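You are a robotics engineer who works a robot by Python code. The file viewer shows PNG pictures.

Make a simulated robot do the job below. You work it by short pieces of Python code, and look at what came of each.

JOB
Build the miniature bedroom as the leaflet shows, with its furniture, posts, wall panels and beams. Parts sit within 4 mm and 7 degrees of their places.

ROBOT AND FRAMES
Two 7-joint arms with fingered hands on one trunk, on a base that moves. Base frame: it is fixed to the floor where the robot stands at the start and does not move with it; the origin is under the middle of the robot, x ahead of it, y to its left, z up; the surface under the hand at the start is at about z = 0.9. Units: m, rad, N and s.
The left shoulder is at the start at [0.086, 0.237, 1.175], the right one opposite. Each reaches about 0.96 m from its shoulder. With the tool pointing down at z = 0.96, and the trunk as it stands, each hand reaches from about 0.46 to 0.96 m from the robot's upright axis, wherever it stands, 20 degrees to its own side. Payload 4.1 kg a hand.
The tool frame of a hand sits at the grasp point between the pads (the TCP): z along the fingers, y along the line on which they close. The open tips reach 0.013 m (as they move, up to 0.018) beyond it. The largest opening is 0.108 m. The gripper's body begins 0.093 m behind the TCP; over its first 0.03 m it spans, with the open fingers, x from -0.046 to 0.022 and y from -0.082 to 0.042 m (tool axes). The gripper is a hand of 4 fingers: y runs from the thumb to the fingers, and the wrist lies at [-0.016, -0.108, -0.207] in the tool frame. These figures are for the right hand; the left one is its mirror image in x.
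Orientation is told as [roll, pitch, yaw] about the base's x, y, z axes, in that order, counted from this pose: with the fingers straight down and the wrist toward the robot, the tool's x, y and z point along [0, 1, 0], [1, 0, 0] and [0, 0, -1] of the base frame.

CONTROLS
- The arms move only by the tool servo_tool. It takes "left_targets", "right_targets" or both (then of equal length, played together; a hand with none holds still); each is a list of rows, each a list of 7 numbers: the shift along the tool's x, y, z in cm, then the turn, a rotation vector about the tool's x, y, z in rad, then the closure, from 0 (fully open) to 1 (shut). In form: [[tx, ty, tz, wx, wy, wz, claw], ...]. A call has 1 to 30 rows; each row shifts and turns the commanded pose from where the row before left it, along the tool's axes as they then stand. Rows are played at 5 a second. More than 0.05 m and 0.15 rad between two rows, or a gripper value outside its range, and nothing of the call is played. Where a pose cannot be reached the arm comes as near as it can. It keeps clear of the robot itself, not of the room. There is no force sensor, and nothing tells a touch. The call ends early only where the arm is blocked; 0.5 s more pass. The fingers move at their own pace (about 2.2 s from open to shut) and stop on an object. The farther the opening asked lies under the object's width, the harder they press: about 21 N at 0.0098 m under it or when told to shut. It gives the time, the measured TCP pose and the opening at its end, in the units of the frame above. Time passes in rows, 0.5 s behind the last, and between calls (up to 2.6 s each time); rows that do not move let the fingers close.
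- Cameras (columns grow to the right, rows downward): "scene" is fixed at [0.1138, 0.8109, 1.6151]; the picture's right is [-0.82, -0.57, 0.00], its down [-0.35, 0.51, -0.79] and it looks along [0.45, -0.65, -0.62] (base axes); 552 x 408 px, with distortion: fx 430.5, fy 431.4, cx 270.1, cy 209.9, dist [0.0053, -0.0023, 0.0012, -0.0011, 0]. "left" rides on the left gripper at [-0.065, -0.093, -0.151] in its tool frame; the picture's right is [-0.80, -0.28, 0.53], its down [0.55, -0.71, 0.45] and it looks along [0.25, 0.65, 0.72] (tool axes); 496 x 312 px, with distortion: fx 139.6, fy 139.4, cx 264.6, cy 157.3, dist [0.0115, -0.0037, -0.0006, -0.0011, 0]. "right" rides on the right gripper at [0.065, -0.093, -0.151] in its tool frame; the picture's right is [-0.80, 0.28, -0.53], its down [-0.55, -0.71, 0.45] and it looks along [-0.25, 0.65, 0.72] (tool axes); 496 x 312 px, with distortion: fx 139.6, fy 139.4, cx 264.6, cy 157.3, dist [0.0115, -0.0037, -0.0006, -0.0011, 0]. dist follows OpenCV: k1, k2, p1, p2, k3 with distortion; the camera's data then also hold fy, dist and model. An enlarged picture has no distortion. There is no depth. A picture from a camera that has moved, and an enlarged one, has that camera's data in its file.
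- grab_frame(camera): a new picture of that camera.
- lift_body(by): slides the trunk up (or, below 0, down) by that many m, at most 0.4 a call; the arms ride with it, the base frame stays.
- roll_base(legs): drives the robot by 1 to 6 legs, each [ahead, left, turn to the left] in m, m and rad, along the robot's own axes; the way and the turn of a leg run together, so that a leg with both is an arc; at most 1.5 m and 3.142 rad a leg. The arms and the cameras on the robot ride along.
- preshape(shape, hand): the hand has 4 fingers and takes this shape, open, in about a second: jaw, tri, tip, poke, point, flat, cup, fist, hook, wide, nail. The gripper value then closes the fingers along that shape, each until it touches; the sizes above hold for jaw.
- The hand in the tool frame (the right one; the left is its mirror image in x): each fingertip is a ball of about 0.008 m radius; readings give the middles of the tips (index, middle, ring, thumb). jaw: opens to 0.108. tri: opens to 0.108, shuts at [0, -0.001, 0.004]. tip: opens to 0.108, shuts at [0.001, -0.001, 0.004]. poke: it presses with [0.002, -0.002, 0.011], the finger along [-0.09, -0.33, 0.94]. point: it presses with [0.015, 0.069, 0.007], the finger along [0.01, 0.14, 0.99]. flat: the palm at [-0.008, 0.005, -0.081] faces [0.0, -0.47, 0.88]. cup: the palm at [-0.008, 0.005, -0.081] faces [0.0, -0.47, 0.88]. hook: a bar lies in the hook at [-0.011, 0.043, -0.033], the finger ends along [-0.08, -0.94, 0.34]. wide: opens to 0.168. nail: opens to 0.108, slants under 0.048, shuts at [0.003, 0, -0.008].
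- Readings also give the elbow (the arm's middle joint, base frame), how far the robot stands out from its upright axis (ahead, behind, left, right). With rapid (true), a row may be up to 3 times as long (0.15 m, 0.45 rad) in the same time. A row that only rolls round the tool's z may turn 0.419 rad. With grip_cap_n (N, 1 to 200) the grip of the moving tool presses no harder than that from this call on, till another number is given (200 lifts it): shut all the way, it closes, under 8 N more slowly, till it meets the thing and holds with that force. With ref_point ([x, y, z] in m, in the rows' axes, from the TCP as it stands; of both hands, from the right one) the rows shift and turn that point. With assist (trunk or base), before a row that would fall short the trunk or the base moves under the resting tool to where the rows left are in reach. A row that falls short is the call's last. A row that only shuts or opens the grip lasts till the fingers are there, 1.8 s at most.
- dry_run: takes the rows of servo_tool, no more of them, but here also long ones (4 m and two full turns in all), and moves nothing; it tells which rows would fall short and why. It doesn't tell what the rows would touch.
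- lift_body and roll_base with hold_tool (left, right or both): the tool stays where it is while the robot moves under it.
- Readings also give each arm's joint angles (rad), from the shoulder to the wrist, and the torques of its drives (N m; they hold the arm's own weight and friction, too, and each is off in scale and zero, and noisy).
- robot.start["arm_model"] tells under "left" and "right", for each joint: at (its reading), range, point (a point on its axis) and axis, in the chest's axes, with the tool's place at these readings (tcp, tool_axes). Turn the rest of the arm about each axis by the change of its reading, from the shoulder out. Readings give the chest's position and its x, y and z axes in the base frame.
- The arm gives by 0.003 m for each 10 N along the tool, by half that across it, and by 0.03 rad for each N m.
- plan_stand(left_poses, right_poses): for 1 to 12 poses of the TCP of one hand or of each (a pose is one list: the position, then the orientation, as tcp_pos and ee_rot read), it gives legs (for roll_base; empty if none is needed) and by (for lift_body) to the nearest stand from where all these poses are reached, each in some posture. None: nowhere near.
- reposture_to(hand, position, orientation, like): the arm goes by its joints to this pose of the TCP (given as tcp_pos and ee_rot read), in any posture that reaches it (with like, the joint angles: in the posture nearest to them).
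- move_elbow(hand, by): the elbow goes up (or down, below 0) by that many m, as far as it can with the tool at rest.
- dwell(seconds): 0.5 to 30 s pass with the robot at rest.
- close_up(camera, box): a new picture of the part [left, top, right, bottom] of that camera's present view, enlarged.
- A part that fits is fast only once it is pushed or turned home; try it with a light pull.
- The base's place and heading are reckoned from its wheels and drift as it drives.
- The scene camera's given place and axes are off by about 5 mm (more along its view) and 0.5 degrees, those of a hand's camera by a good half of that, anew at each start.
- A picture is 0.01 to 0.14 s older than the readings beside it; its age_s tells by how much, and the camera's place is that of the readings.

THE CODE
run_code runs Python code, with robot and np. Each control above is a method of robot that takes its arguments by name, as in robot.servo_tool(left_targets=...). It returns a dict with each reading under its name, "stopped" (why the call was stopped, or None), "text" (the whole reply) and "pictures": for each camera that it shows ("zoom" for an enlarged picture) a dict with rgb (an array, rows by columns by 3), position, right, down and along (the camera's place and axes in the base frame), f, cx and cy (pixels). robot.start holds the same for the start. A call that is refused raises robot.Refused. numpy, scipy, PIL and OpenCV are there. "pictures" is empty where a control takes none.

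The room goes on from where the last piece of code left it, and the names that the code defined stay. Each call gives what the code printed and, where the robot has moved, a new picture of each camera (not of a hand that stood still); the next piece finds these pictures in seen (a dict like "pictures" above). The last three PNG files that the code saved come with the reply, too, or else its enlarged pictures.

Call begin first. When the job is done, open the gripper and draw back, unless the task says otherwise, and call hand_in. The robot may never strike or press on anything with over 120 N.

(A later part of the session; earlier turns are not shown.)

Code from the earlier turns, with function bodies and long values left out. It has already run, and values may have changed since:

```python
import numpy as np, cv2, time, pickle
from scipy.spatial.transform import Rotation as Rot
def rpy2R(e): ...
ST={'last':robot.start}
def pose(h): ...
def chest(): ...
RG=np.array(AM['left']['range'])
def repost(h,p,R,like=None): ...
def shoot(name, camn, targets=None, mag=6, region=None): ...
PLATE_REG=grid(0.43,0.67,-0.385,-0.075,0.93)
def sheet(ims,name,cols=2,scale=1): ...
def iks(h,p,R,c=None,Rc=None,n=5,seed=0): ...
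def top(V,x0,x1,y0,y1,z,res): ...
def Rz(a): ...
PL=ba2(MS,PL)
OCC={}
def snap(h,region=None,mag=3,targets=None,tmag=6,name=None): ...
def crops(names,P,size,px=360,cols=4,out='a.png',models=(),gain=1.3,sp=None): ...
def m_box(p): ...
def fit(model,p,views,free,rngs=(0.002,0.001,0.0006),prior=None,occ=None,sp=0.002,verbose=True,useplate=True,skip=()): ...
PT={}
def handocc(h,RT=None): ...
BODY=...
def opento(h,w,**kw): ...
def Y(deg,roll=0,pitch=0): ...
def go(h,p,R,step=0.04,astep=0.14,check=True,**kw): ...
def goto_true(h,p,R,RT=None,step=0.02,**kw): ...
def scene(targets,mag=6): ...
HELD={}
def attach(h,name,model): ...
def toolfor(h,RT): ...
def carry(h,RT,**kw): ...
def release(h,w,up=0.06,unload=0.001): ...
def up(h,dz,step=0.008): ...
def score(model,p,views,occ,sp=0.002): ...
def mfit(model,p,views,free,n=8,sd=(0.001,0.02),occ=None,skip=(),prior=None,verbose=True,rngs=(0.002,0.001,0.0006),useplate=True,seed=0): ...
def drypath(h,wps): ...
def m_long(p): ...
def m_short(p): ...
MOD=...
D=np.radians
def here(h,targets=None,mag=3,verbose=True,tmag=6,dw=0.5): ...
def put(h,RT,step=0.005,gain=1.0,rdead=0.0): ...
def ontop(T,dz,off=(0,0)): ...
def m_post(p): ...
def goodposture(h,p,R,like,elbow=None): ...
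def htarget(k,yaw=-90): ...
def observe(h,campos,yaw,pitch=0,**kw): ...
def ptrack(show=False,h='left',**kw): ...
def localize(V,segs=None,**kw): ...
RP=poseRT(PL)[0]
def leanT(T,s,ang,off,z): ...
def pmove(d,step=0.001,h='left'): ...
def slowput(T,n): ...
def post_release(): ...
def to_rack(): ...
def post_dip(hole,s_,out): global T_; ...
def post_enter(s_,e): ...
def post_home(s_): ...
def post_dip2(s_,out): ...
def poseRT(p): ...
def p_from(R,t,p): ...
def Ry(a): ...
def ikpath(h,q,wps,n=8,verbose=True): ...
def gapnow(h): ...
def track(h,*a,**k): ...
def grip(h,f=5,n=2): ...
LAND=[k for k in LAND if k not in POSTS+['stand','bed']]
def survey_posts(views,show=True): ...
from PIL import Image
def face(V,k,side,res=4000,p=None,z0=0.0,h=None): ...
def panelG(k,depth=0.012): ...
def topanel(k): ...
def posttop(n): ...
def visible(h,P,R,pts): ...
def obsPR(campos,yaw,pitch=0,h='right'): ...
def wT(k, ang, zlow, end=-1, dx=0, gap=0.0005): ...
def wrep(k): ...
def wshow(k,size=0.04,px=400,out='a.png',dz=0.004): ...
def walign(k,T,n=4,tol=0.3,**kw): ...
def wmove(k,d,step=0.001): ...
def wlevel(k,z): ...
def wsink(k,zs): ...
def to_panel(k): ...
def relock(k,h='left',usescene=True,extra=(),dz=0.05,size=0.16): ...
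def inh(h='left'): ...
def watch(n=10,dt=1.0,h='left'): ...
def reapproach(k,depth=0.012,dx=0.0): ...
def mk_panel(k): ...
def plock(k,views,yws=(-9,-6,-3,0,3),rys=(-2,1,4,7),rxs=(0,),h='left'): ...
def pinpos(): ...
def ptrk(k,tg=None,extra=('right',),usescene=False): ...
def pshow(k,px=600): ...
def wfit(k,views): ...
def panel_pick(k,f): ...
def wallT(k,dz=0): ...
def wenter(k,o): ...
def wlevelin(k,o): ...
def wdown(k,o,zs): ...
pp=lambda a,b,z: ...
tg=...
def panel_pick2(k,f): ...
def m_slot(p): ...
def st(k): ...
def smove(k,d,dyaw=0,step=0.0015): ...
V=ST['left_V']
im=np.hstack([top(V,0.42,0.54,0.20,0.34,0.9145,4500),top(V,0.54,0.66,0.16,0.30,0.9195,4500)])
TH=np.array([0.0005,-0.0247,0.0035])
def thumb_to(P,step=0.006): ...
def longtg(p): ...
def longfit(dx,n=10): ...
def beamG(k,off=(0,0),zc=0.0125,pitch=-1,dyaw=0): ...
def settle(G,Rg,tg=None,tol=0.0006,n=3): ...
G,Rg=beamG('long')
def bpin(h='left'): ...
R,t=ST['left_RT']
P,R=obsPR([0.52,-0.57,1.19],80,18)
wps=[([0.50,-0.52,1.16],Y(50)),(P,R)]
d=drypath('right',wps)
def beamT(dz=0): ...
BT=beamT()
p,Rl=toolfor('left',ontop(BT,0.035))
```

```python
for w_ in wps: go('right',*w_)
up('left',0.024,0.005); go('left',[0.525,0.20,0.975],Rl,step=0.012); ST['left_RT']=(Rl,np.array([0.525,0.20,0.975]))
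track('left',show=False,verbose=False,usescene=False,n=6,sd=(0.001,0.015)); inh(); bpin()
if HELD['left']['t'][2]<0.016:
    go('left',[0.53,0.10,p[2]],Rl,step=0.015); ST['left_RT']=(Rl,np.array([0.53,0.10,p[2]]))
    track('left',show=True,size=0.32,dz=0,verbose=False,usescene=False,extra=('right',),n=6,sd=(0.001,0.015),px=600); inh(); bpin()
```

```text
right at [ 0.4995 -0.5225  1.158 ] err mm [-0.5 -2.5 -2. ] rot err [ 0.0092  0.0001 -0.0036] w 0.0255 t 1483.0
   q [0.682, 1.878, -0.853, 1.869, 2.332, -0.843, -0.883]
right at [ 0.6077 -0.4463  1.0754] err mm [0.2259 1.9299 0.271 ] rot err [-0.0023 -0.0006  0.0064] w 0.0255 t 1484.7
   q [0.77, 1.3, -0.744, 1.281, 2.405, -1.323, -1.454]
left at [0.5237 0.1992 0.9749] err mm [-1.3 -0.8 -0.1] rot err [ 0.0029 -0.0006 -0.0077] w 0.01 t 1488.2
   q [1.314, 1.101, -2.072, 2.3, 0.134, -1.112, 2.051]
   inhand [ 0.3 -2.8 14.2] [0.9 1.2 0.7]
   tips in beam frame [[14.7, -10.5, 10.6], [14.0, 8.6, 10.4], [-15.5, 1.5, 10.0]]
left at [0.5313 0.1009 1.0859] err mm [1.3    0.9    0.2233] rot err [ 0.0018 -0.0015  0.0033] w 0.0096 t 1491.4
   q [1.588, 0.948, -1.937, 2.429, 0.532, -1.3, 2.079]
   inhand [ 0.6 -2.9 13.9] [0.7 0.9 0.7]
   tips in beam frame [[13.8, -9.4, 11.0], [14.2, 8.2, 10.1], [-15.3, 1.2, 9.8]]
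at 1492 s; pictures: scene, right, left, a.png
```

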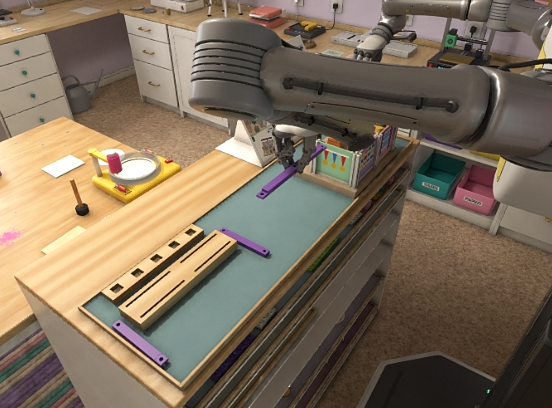

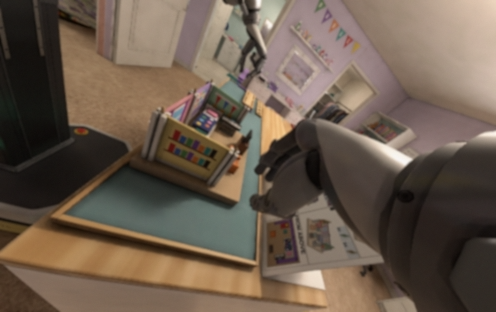

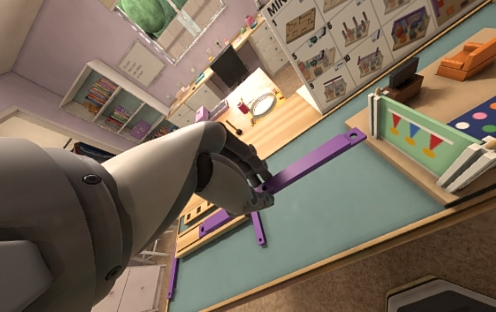

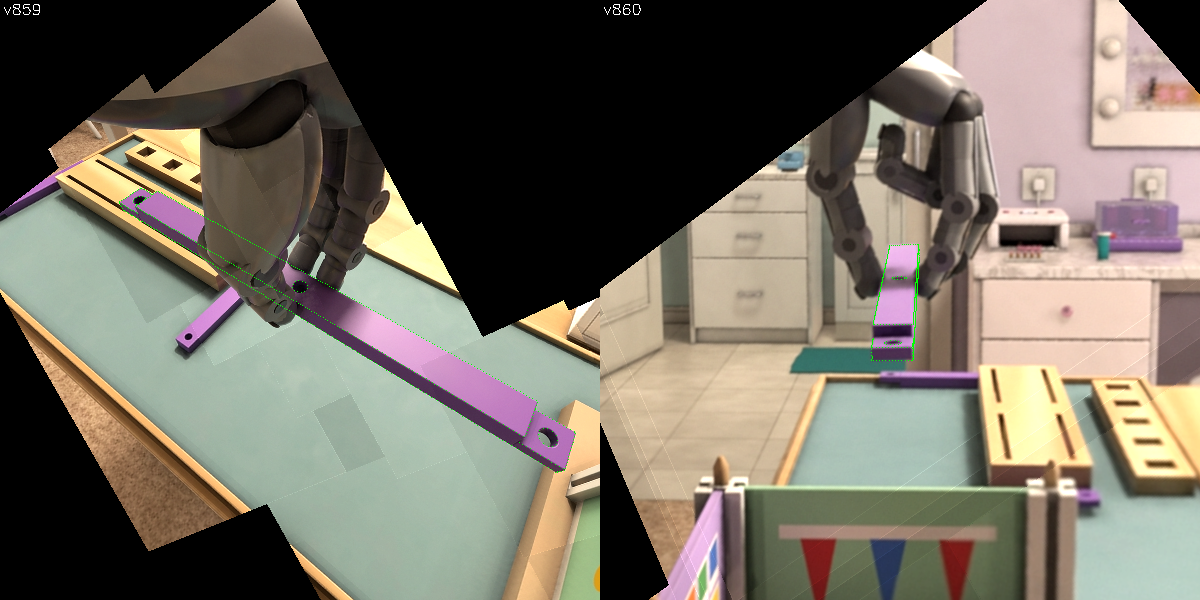

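```python
def brep(name,holes,posts):
    Rp,tp=poseRT(PT[name]); o=np.array([RP.T@(tp+Rp@np.array(h_)-posttop(n)) for h_,n in zip(holes,posts)])*1000
    print('holes',o.round(1).tolist(),'roll %.1f'%np.degrees(Rp[2,0] if name=='long' else Rp[2,1]),'inhand',(HELD['left']['t']*1000).round(1) if 'left' in HELD else ''); return o
LH_=[[0,-0.125,0],[0,0,0],[0,0.125,0]]; LP_=['post1','post0','post3']
def ltrack(usescene=False):
    track('left',show=False,verbose=False,usescene=usescene,extra=('right',),n=5,sd=(0.001,0.012),targets=[[0,y,0.0] for y in(-0.125,-0.06,0,0.06,0.125)]); return brep('long',LH_,LP_)
def bshow(name,posts,size=0.05,px=400,out='a.png',dz=0.008):
    ims=[]
    for V in ST['views']:
        for n in posts: ims+=crops([V],posttop(n)+[0,0,dz],size,px,2,out=None,models=[MOD[name](PT[name]),m_post(PT[n])],sp=0.0007)
    sheet(ims,out,len(posts))
go('left',[0.475,-0.10,p[2]],Rl,step=0.018); carry('left',ontop(BT,0.035),step=0.018); o=ltrack()
put('left',ontop(BT,0.015),step=0.004); o=ltrack(); bshow('long',LP_,px=460)
```

```text
left at [ 0.4737 -0.0995  1.0858] err mm [-1.3     0.5     0.1233] rot err [-0.008   0.0019  0.003 ] w 0.0097 t 1495.0
   q [1.672, 0.382, -1.761, 2.251, 0.806, -1.553, 2.314]
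left at [ 0.4574 -0.2297  1.0851] err mm [ 0.1004 -1.4027 -0.1538] rot err [-0.0043  0.001  -0.0001] w 0.0112 t 1497.8
   q [1.73, 0.08, -1.665, 1.934, 0.941, -1.539, 2.279]
holes [[1.8, -0.8, 35.5], [1.1, -1.2, 34.3], [0.4, -0.7, 32.9]] roll 0.4 inhand [ 0.6 -2.9 13.6]
holes [[0.7, 0.3, 17.3], [0.3, -0.1, 16.7], [-0.0, 0.4, 15.8]] roll -0.5 inhand [ 0.  -2.1 15. ]
at 1500 s; pictures: scene, left, a.png
```

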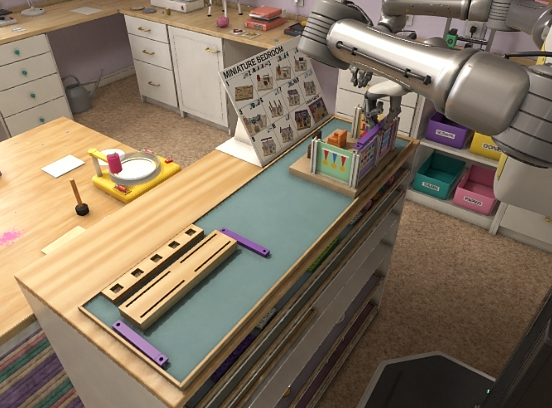

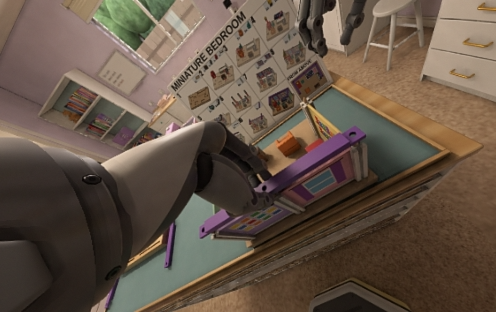

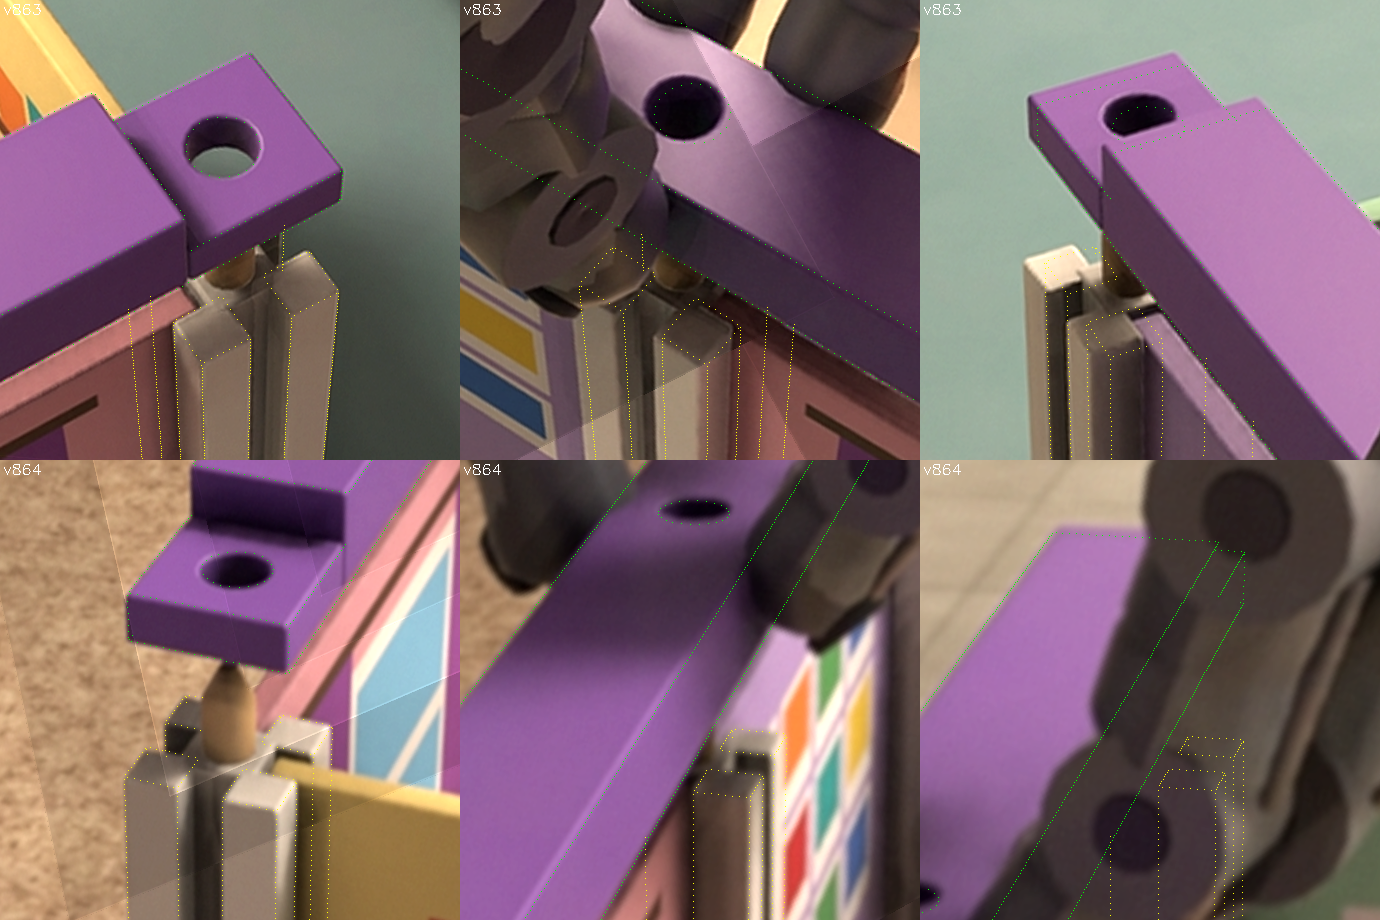

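```python
for k in ('pink','green','yellow','purple'):
    MOD[k]=mk_panel(k)
    if k not in LAND: LAND.append(k)
for k in ('pink','yellow','green','purple'): PT[k]['z']=PL['z']+0.0003; PT[k]['h']=0.1037; OCC[k]=m_box(PT[k])[1][0]
o=ltrack(True); print([ (V['cam'],(V.get('dv',np.zeros(6))*1000).round(1)) for V in ST['views']]); bshow('long',LP_,px=420)
```

```text
holes [[0.5, 0.1, 16.9], [0.8, -0.3, 16.9], [1.1, 0.2, 16.6]] roll -0.4 inhand [ 0.6 -2.9 13.6]
[('left', array([ 1.3, -1.6, -0.1,  1.5,  2.1, -1.7])), ('scene', array([0., 0., 0., 0., 0., 0.])), ('right', array([ 1.2, -0.4, -0.3,  4.1, -0.7,  3.2]))]
at 1501 s; pictures: scene, a.png
```

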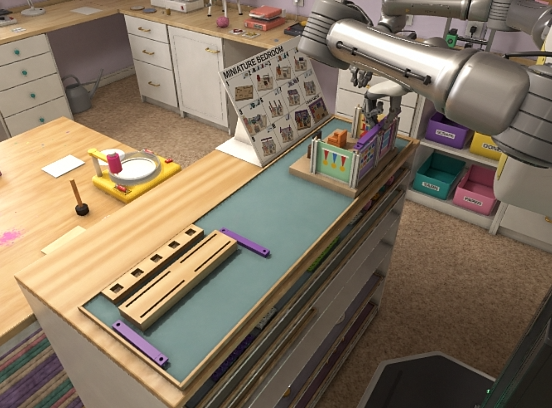

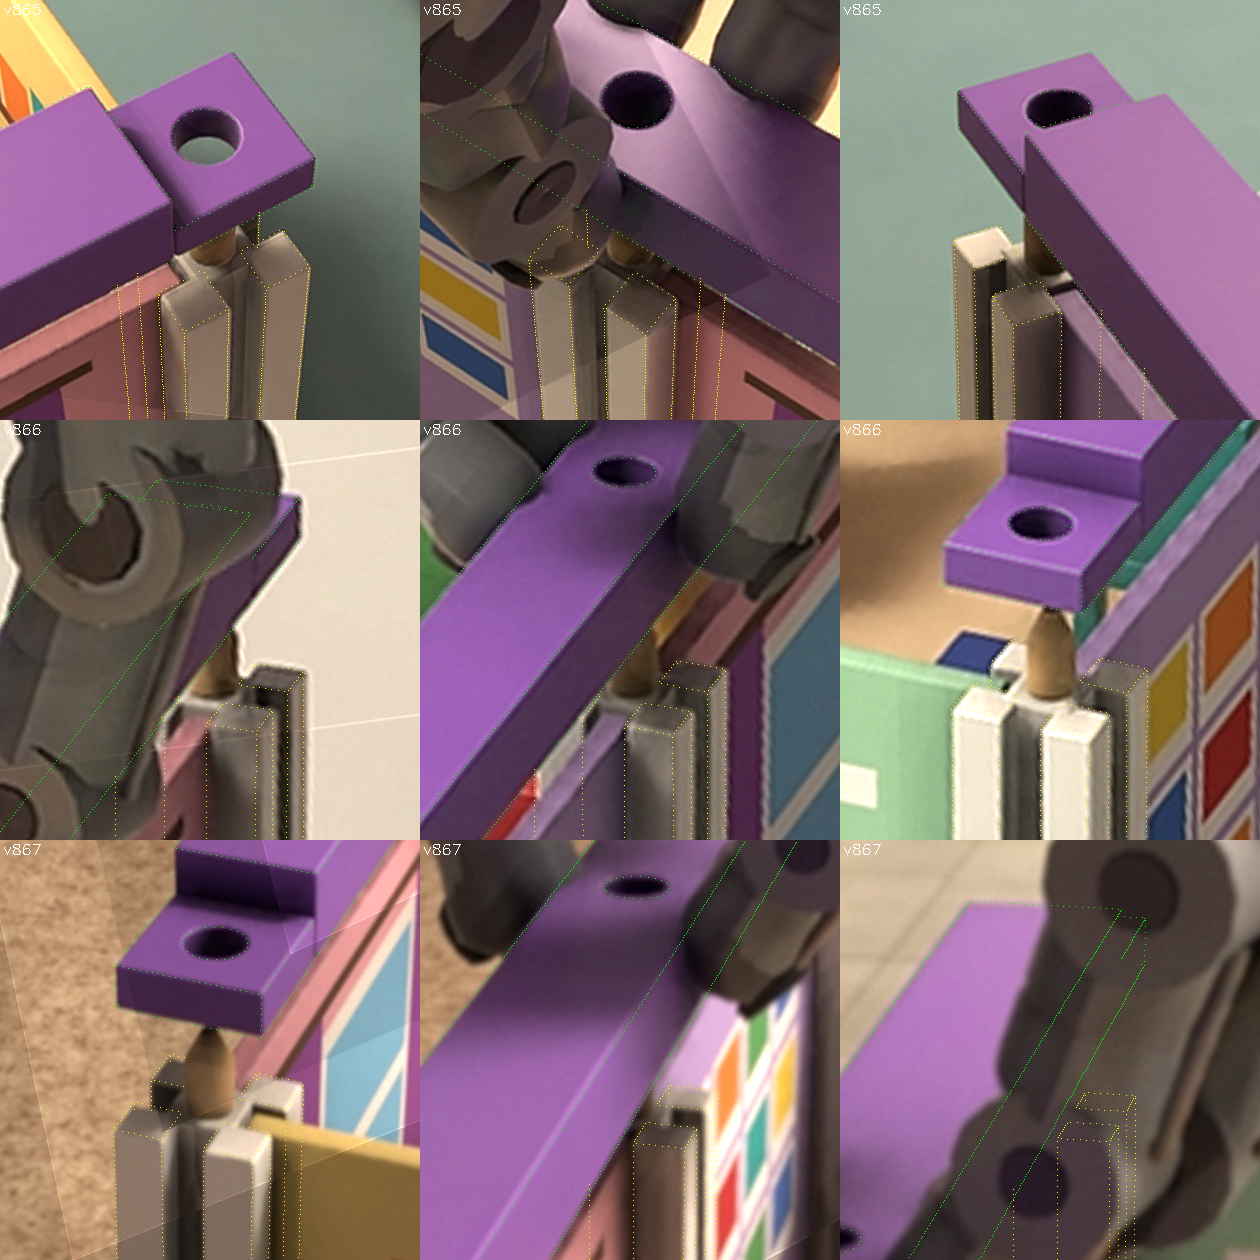

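```python
def bstep(o,z,gain=0.8,rot=True):
    R,t=ST['left_RT']; name=HELD['left']['name']; Rp,tp=poseRT(PT[name]); dR=np.eye(3)
    if rot:
        if name=='long': L=250; dy=(o[-1,0]-o[0,0])/L; dp=-(o[-1,2]-o[0,2])/L; ax=RP[:,0]
        else: L=125; dy=-(o[-1,1]-o[0,1])/L; dp=(o[-1,2]-o[0,2])/L; ax=RP[:,1]
        dR=Rot.from_rotvec(np.array([0,0,1.])*(dy*gain if abs(dy*L)>0.9 else 0)+ax*(dp*gain if abs(dp*L)>1.5 else 0)).as_matrix()
    m_=o.mean(0); goto_true('left',tp+dR@(t-tp)+RP@np.array([-gain*m_[0],-gain*m_[1],z-m_[2]])/1000,dR@R,step=0.0015)
for z in (9.5,5.5,2.0):
    if np.abs(o[:,:2]).max()>2.0 or np.ptp(o[:,2])>4: print('STOP'); break
    bstep(o,z); o=ltrack(True)
bshow('long',LP_,px=360)
```

```text
loc v870 inl 720 / 1604 med 0.222 dv [ 1.7815 -0.1568 -0.8487  4.8671 -0.2354  4.3994]
holes [[-1.9, -0.4, 4.8], [-1.0, -0.9, 7.5], [-0.0, -0.4, 10.0]] roll -0.9 inhand [ 0.6 -2.9 14.3]
STOP
at 1503 s; pictures: scene, left, a.png
```

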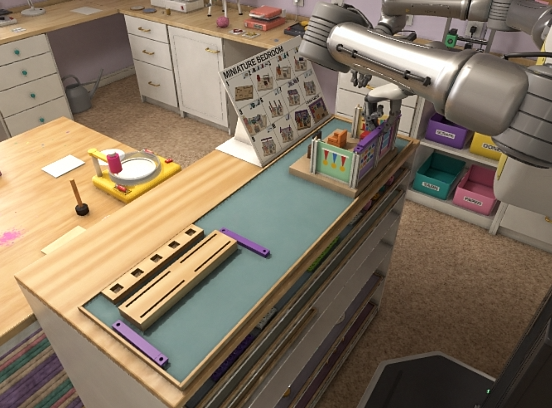

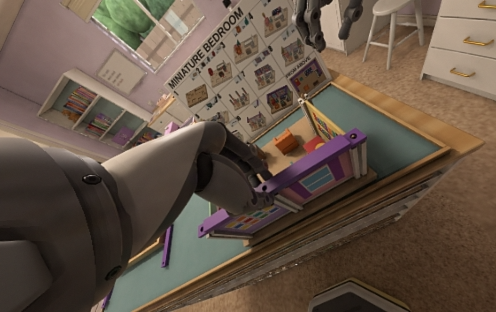

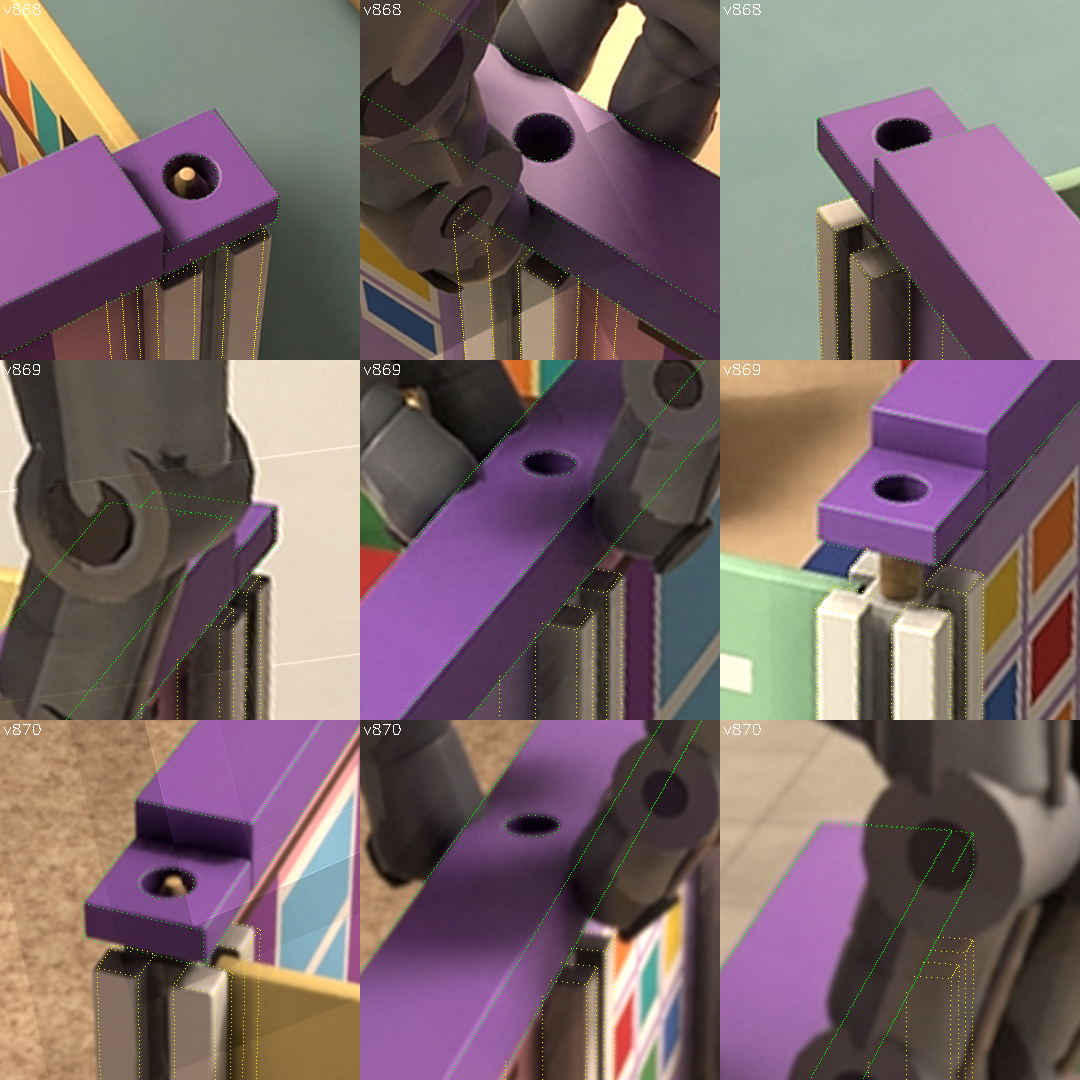

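```python
bstep(o,3.5); o=ltrack(True)
if np.abs(o[:,:2]).max()<2.0 and o[:,2].max()<7: bstep(o,-0.3,gain=0.7); o=ltrack(True)
bshow('long',LP_,px=360)
```

```text
loc v873 inl 764 / 1582 med 0.210 dv [ 1.5478 -0.2847 -0.3604  4.0548 -0.2927  3.8984]
holes [[-1.2, 0.6, 5.0], [-0.6, 0.2, 5.1], [-0.0, 0.7, 4.9]] roll -1.6 inhand [ 0.5 -3.  13.7]
loc v876 inl 721 / 1509 med 0.212 dv [ 0.3506 -0.6876  0.2187  3.4367 -2.5463  1.8252]
holes [[-0.1, 0.4, 0.1], [0.2, 0.0, 0.2], [0.5, 0.5, 0.0]] roll -1.3 inhand [ 0.7 -3.  13.6]
at 1506 s; pictures: scene, left, a.png
```

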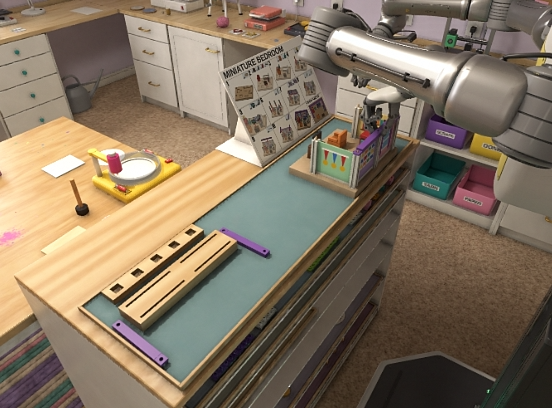

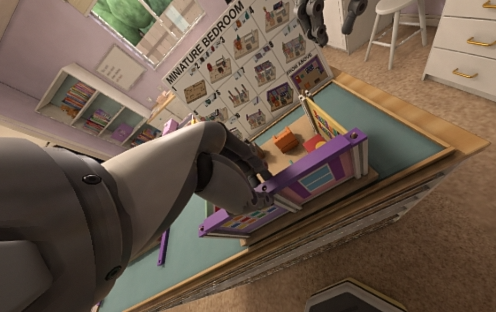

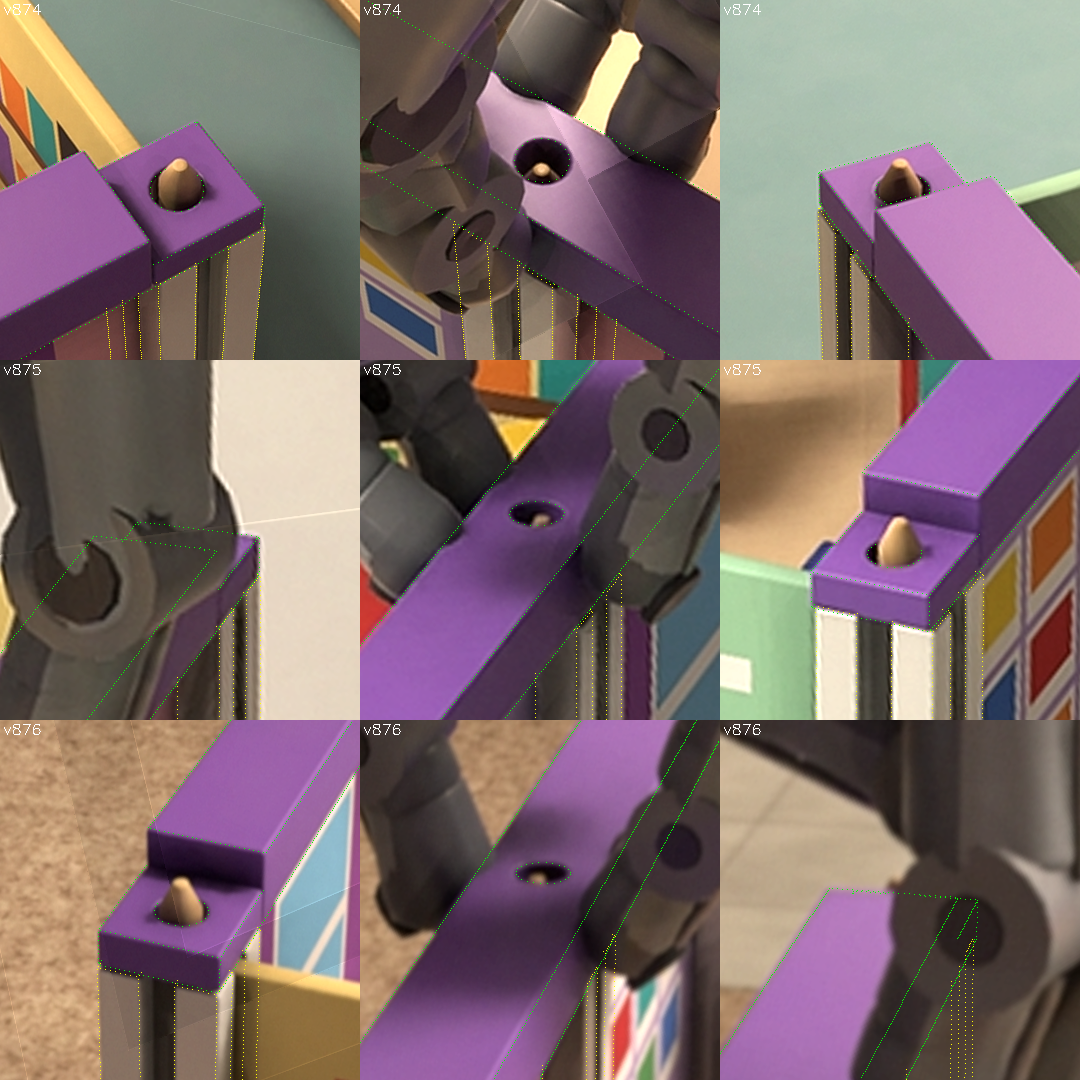

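```python
release('left',0.030,up=0.05,unload=0)
def bcheck(name,holes,posts,usescene=True):
    tg=[posttop(n) for n in posts]; here('left',tg,verbose=False); V=snap('right',PLATE_REG,4,tg); V['poly']=BODY['right']; oc=[handocc('left'),handocc('right')]; localize(V,occ=oc,verbose=False)
    views=[ST['left_V'],V]+([scene(tg)] if usescene else []); ST['views']=views
    PT[name]=mfit(MOD[name],PT[name],views,'x y z yaw rx ry'.split(),3,(0.0005,0.005),occ=oc,skip=(name,),verbose=False); OCC[name]=MOD[name](PT[name])[1][0]
    brep(name,holes,posts); bshow(name,posts,px=360)
bcheck('long',LH_,LP_); LAND.append('long')
```

```text
loc v878 inl 769 / 1607 med 0.223 dv [ 0.9431 -0.5029 -0.15    3.7131 -0.8935  2.2314]
holes [[0.1, 0.5, 0.1], [0.2, 0.1, 0.2], [0.4, 0.5, -0.0]] roll -1.1 inhand
at 1510 s; pictures: scene, left, a.png
```

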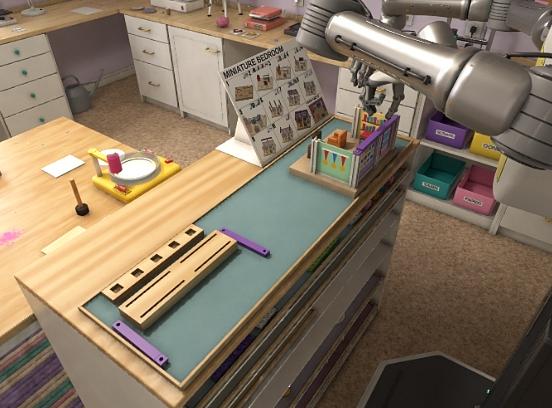

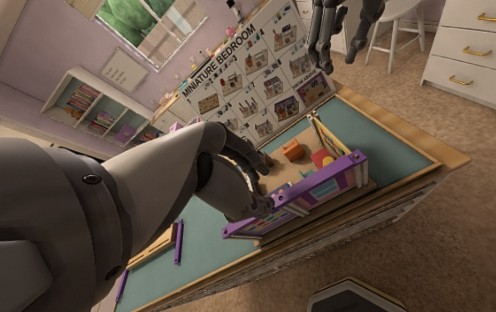

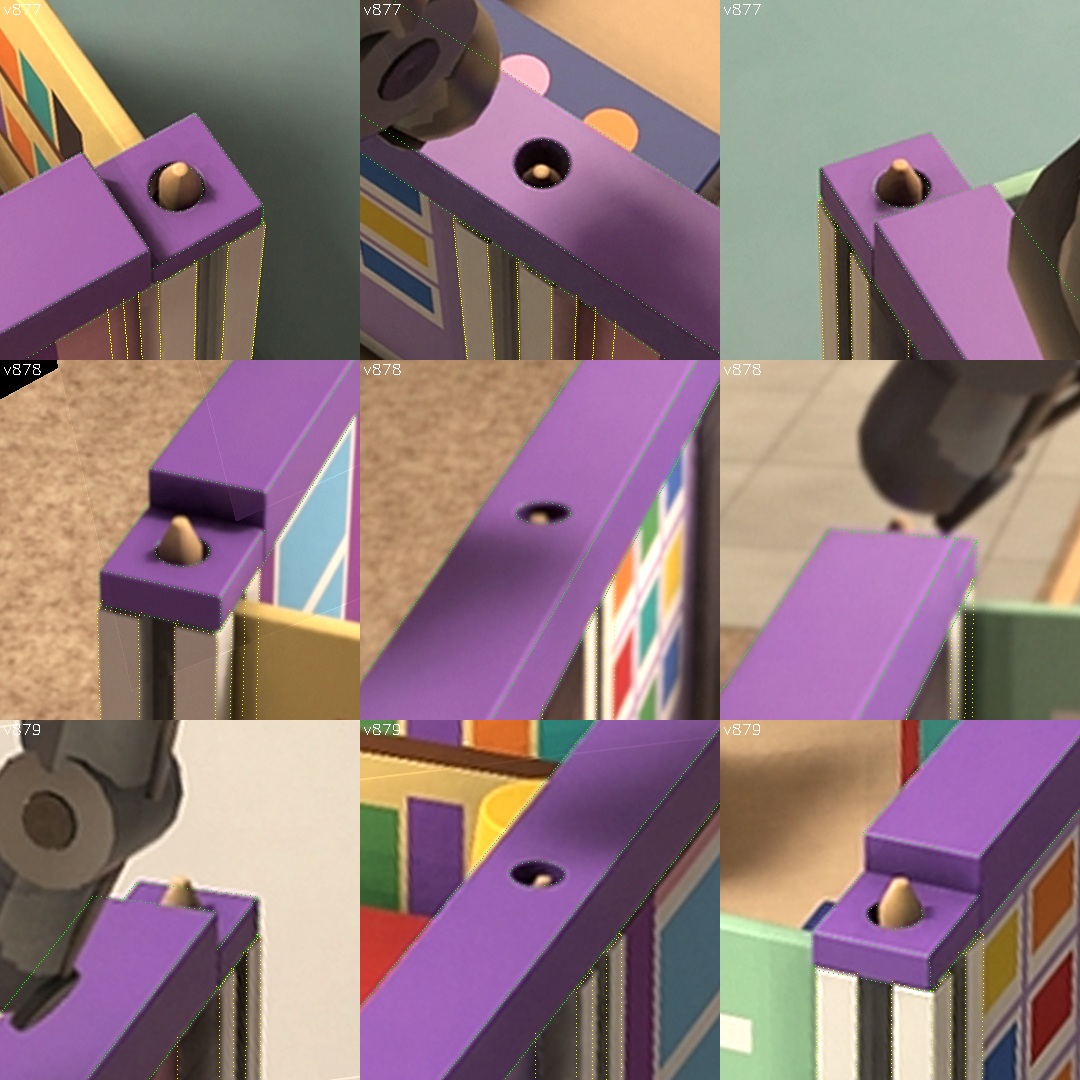

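```python
p,R=pose('left'); go('left',[p[0],p[1],1.12],R,verbose=False); go('left',[0.54,0.05,1.10],Y(-15),verbose=False); go('left',[0.60,0.35,1.06],Y(-45),verbose=False)
print(drypath('left',[([0.58,0.555,1.0],Y(-92)),([0.58,0.555,0.922],Y(-92))]))
go('left',[0.58,0.55,1.01],Y(-92))
tg=[[x,0.56,0.915] for x in(0.51,0.55,0.59,0.63,0.67)]
here('left',tg); V=ST['left_V']; Vs=scene(tg)
im=np.vstack([top(V,0.48,0.70,0.50,0.61,0.9195,4500).transpose(1,0,2)[::-1],top(Vs,0.48,0.70,0.50,0.61,0.9195,4500).transpose(1,0,2)[::-1]]); Image.fromarray(im).save('a.png')
```

```text
q [1.763, 0.115, -1.581, 1.96, 1.007, -1.58, 2.241]
   q [1.588, 0.902, -1.833, 2.351, 0.62, -1.162, 1.841]
   q [1.888, 1.312, -2.573, 1.997, 1.164, 0.044, 0.496]
left hand would fall short: row 1, 2, 3, 4, 5, 6, 7, 8, 9 (row 1: joint 3 at its end (1 is at the shoulder); short by 0.015 m and 0.052 rad; another posture of the arm reaches the last pose; with assist the robot looks for a place from which the rows are in reach)
Traceback (most recent call last):
  File "code220", line 3, in <module>
    go('left',[0.58,0.55,1.01],Y(-92))
    ~~^^^^^^^^^^^^^^^^^^^^^^^^^^^^^^^^
  File "code38", line 40, in go
    if not d.startswith('every'): raise RuntimeError(d)
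                                  ^^^^^^^^^^^^^^^^^^^^^
RuntimeError: left hand would fall short: row 1, 2, 3, 4, 5 (row 1: joint 3 at its end (1 is at the shoulder); short by 0.035 m and 0.14 rad; another posture of the arm reaches the last pose; with assist the robot looks for a place from which the rows are in reach)
at 1516 s; pictures: scene, left
```

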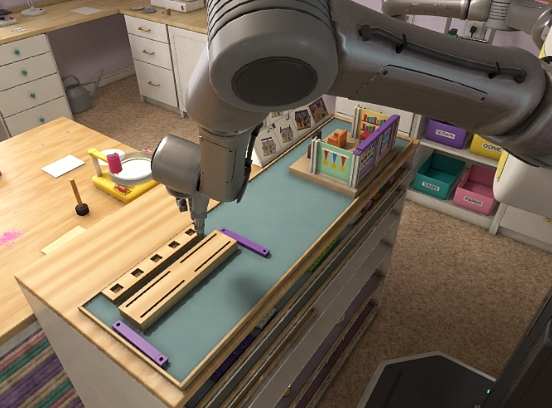

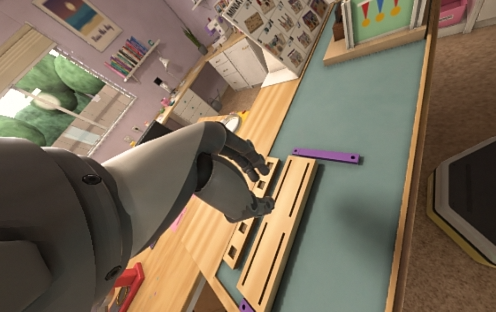

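```python
c,Rc=chest(); print(c,ST['last']['left_elbow'],RG.round(2).tolist())
for dz in (0,-0.11):
    for P,yw in (([0.58,0.555,0.922],-92),([0.57,0.227,0.922],-92),([0.57,0.227,0.922],88),([0.58,0.08,0.922],40),([0.58,0.08,0.922],-140),([0.513,-0.355,1.05],-92)):
        o=iks('left',P,Y(yw),c+[0,0,dz],Rc,n=4); print(dz,P,yw,[(x[0],np.round(x[1],1).tolist(),x[2].round(2).tolist()) for x in o if x[1][4]>0][:2])
```

```text
[0.005  0.0002 1.3557] [0.3057, 0.5197, 1.5148] [[-1.15, 2.97], [-0.4, 2.57], [-2.57, 2.57], [0.03, 2.51], [-2.86, 2.86], [-2.01, 2.01], [-3.0, 3.0]]
0 [0.58, 0.555, 0.922] -92 [(0.47, [0.7, 1.0, -0.7, 0.8, 1.9, -1.5, -1.8], [0.3, 0.53, 1.24])]
0 [0.57, 0.227, 0.922] -92 [(0.78, [0.7, 1.0, -1.0, 1.7, 1.7, -1.0, -1.0], [0.31, 0.51, 1.21])]
0 [0.57, 0.227, 0.922] 88 [(0.06, [1.1, 0.7, -1.5, 1.8, 1.0, -1.9, 2.9], [0.41, 0.41, 1.24])]
0 [0.58, 0.08, 0.922] 40 [(0.27, [1.1, 0.5, -1.6, 1.9, 0.6, -1.7, 2.4], [0.42, 0.35, 1.21])]
0 [0.58, 0.08, 0.922] -140 [(0.6, [1.1, 0.6, -1.2, 1.4, 1.9, -1.4, -1.6], [0.42, 0.36, 1.22])]
0 [0.513, -0.355, 1.05] -92 [(0.35, [1.6, -0.1, -1.5, 1.2, 1.6, -0.7, -0.0], [0.44, 0.07, 1.34])]
-0.11 [0.58, 0.555, 0.922] -92 [(0.42, [0.8, 1.2, -0.7, 1.1, 2.0, -1.6, -1.7], [0.28, 0.56, 1.19])]
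-0.11 [0.57, 0.227, 0.922] -92 [(0.63, [0.8, 1.1, -0.8, 1.9, 1.8, -1.1, -0.8], [0.31, 0.53, 1.15]), (0.63, [1.0, 1.2, -1.2, 1.9, 1.9, -0.9, -0.9], [0.33, 0.54, 1.22])]
-0.11 [0.57, 0.227, 0.922] 88 []
-0.11 [0.58, 0.08, 0.922] 40 [(0.32, [1.4, 0.6, -1.7, 2.1, 0.9, -1.7, 2.5], [0.46, 0.34, 1.25])]
-0.11 [0.58, 0.08, 0.922] -140 [(0.55, [1.2, 0.7, -1.1, 1.5, 2.0, -1.5, -1.4], [0.44, 0.38, 1.18])]
-0.11 [0.513, -0.355, 1.05] -92 [(0.43, [1.8, 0.0, -1.4, 1.3, 1.7, -0.8, -0.0], [0.45, 0.08, 1.3])]
at 1516 s; pictures: none, as the robot has not moved
```

```python
repost('left',[0.60,0.40,1.08],Y(-60),goodposture('left',[0.60,0.40,1.08],Y(-60),[0.9,1.3,-0.9,1.7,1.8,-1.0,-0.7]))
print(drypath('left',[([0.58,0.555,1.0],Y(-92)),([0.58,0.555,0.922],Y(-92))]))
go('left',[0.58,0.55,1.01],Y(-92))
tg=[[x,0.56,0.915] for x in(0.51,0.55,0.59,0.63,0.67)]
here('left',tg); V=ST['left_V']; Vs=scene(tg)
im=np.vstack([top(V,0.48,0.70,0.50,0.61,0.9195,4500).transpose(1,0,2)[::-1],top(Vs,0.48,0.70,0.50,0.61,0.9195,4500).transpose(1,0,2)[::-1]]); Image.fromarray(im).save('a.png')
```

```text
repost None [0.6003 0.4    1.0805] [0.675, 1.384, -0.689, 1.81, 1.833, -0.991, -0.616] [0.2272, 0.5933, 1.3236] 1519.6
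every row is in reach
left at [0.5801 0.5486 1.0097] err mm [ 0.1 -1.4 -0.3] rot err [-0.0091 -0.0017 -0.0063] w 0.0318 t 1521.1
   q [0.721, 1.199, -0.63, 1.107, 1.997, -1.583, -1.656]
loc v880 inl 233 / 274 med 0.070 dv [ 0.7888  0.7615  0.0568  1.3088 -1.0567 -0.6529]
true [0.5803 0.5503 1.0104] rpy deg [  0.1101   0.0842 -92.4044] read-true [-0.7267 -1.4213 -0.9482]
at 1522 s; pictures: scene, left, a.png
```

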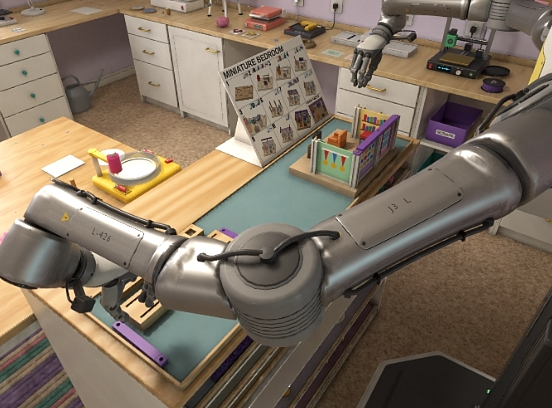

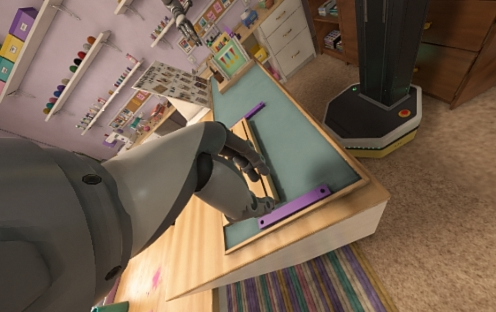

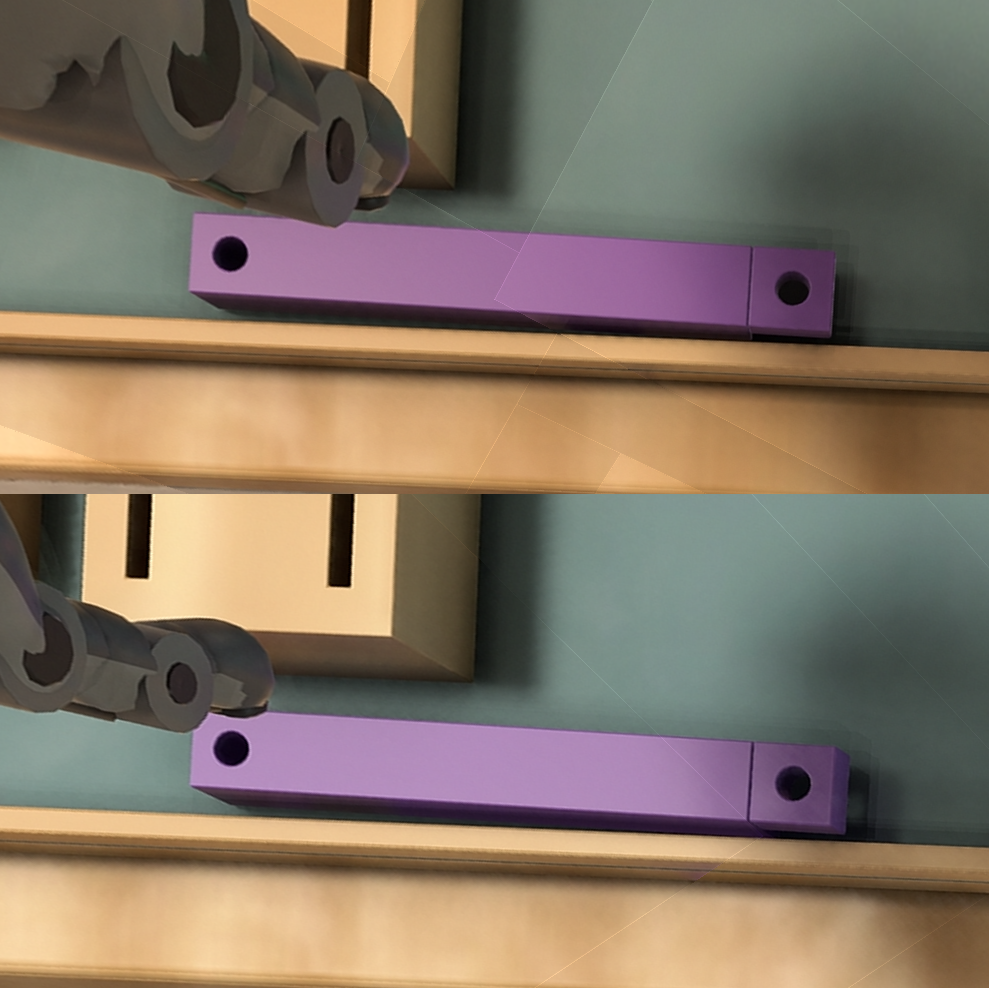

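```python
PT['shortA']=dict(PT['shortB'],x=0.5865,y=0.5602,yaw=D(-3.5))
PT['shortA']=fit(m_short,PT['shortA'],[V,Vs],['x','y','yaw'],occ=[handocc('left')])
Rb,tb=poseRT(PT['shortA']); Rg=Rz(PT['shortA']['yaw']-np.pi/2)@rpy2R([0,D(3),0])
opento('left',0.034); here('left',verbose=False)
P0=tb+Rb@[-0.018,0.019,0]; P0[2]=0.9260
thumb_to(P0+[0,0,0.02],0.015); R,t=here('left',verbose=False); print((t+R@TH-P0)*1000)
thumb_to(P0+[0,0,0.003]); R,t=here('left',verbose=False); print((t+R@TH-P0)*1000)
thumb_to(P0+[0,0,-0.0005],0.002); R,t=here('left',[P0],verbose=False); print((t+R@TH-P0)*1000)
crops([ST['left_V'],scene([P0])],P0+[0,-0.015,0],0.1,520,2,models=[m_short(PT['shortA'])]);
```

```text
210:0.14 237:0.12
  x=586.27(0.06) y=560.62(0.02) yaw=-3.55(0.03)
[-0.0837  1.4734 18.0879]
[0.2981 0.1128 3.8869]
[-0.2519 -1.1626 -0.2935]
at 1527 s; pictures: scene, left, a.png
```

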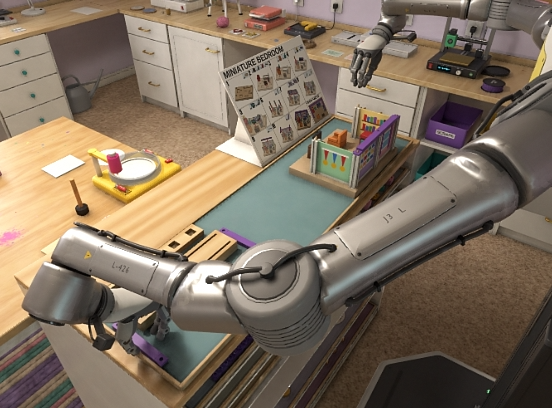

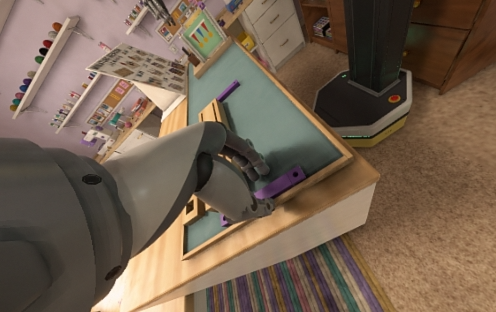

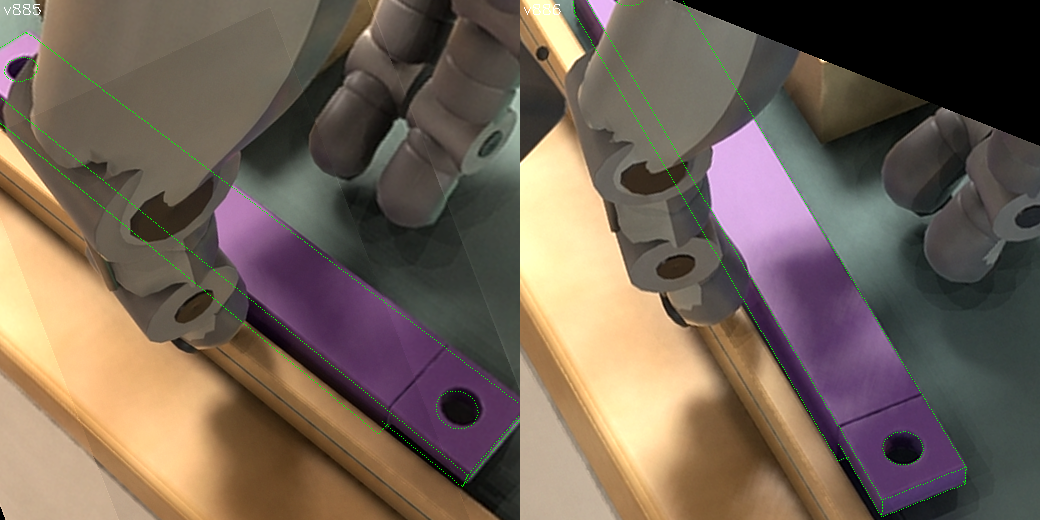

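```python
thumb_to(P0+Rb@[0,-0.006,-0.001],0.002); thumb_to(P0+Rb@[0,-0.016,-0.0015],0.002)
def stg(p): R,t=poseRT(p); return [t+R@[x,0,0.008] for x in(-0.06,0,0.06)]
def sfit(k,guesses,usescene=True,show=True):
    tg=stg(dict(PT[k],**guesses[0])); R,t=here('left',tg,verbose=False); views=[ST['left_V']]+([scene(tg)] if usescene else []); ST['views']=views; oc=[handocc('left')]; best=[]
    for g in guesses:
        q=fit(m_short,dict(PT[k],**g),views,['x','y','yaw'],(0.004,0.002,0.001,0.0006),None,oc,0.003,False,skip=(k,)); best.append((score(m_short,q,views,oc+[o for n,o in OCC.items() if n!=k]),q))
    best.sort(key=lambda b:-b[0]); print([int(b[0]) for b in best]); PT[k]=fit(m_short,best[0][1],views,['x','y','yaw'],(0.0006,0.0006),occ=oc,skip=(k,))
    if show: crops(views,poseRT(PT[k])[1],0.19,560,2,models=[m_short(PT[k])])
sfit('shortA',[dict(y=0.5606-d,yaw=D(-3.5+a)) for d in(0.009,0.006,0.012) for a in(7,4,10)])
```

```text
[254, 254, 254, 254, 254, 70, 65, 51, 31]
117:0.11 121:0.21
  x=585.77(0.06) y=551.29(0.04) yaw=0.29(0.05)
at 1530 s; pictures: scene, left, a.png
```

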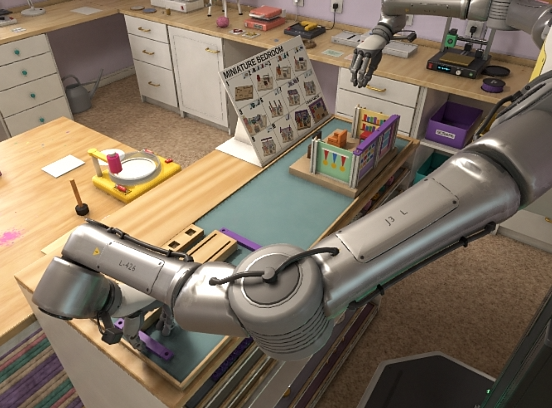

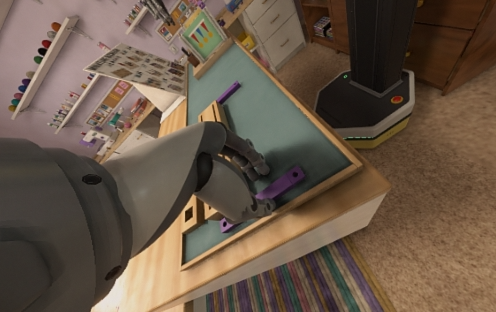

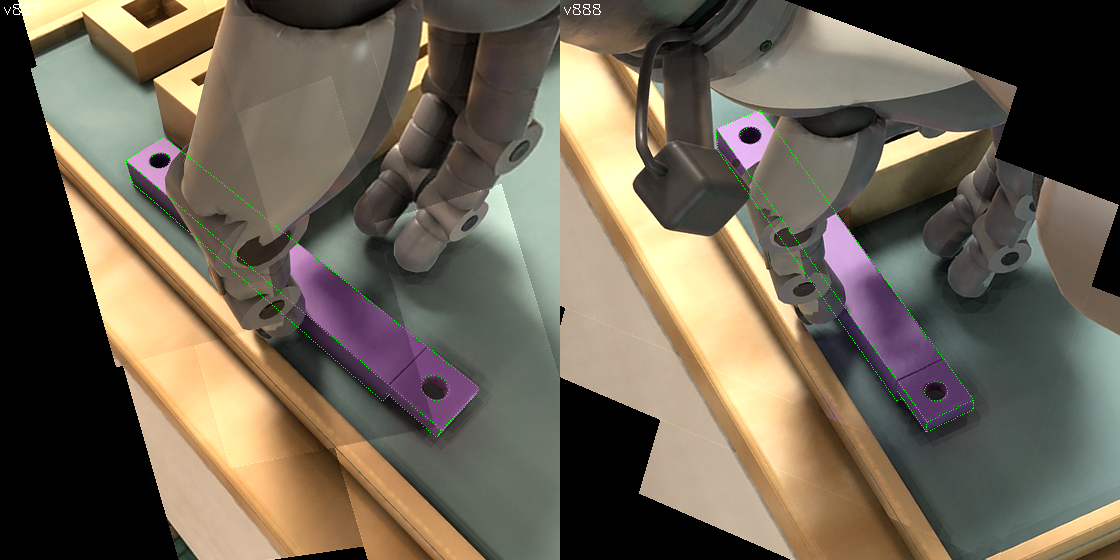

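```python
thumb_to(P0+Rb@[0,-0.013,0.002],0.003); thumb_to(P0+Rb@[-0.021,-0.014,0.002],0.005); thumb_to(P0+Rb@[-0.021,-0.018,-0.0015],0.002); thumb_to(P0+Rb@[-0.021,-0.029,-0.002],0.002)
thumb_to(P0+Rb@[-0.021,-0.025,0.0],0.002)
sfit('shortA',[dict(y=0.5513-d,yaw=D(0.3+a)) for d in(0.006,0.003,0.009) for a in(8,5,11)])
```

```text
[346, 345, 345, 185, 154, 133, 125, 118, 114]
154:0.09 120:0.12
  x=585.73(0.05) y=543.86(0.03) yaw=9.29(0.03)
at 1536 s; pictures: scene, left, a.png
```

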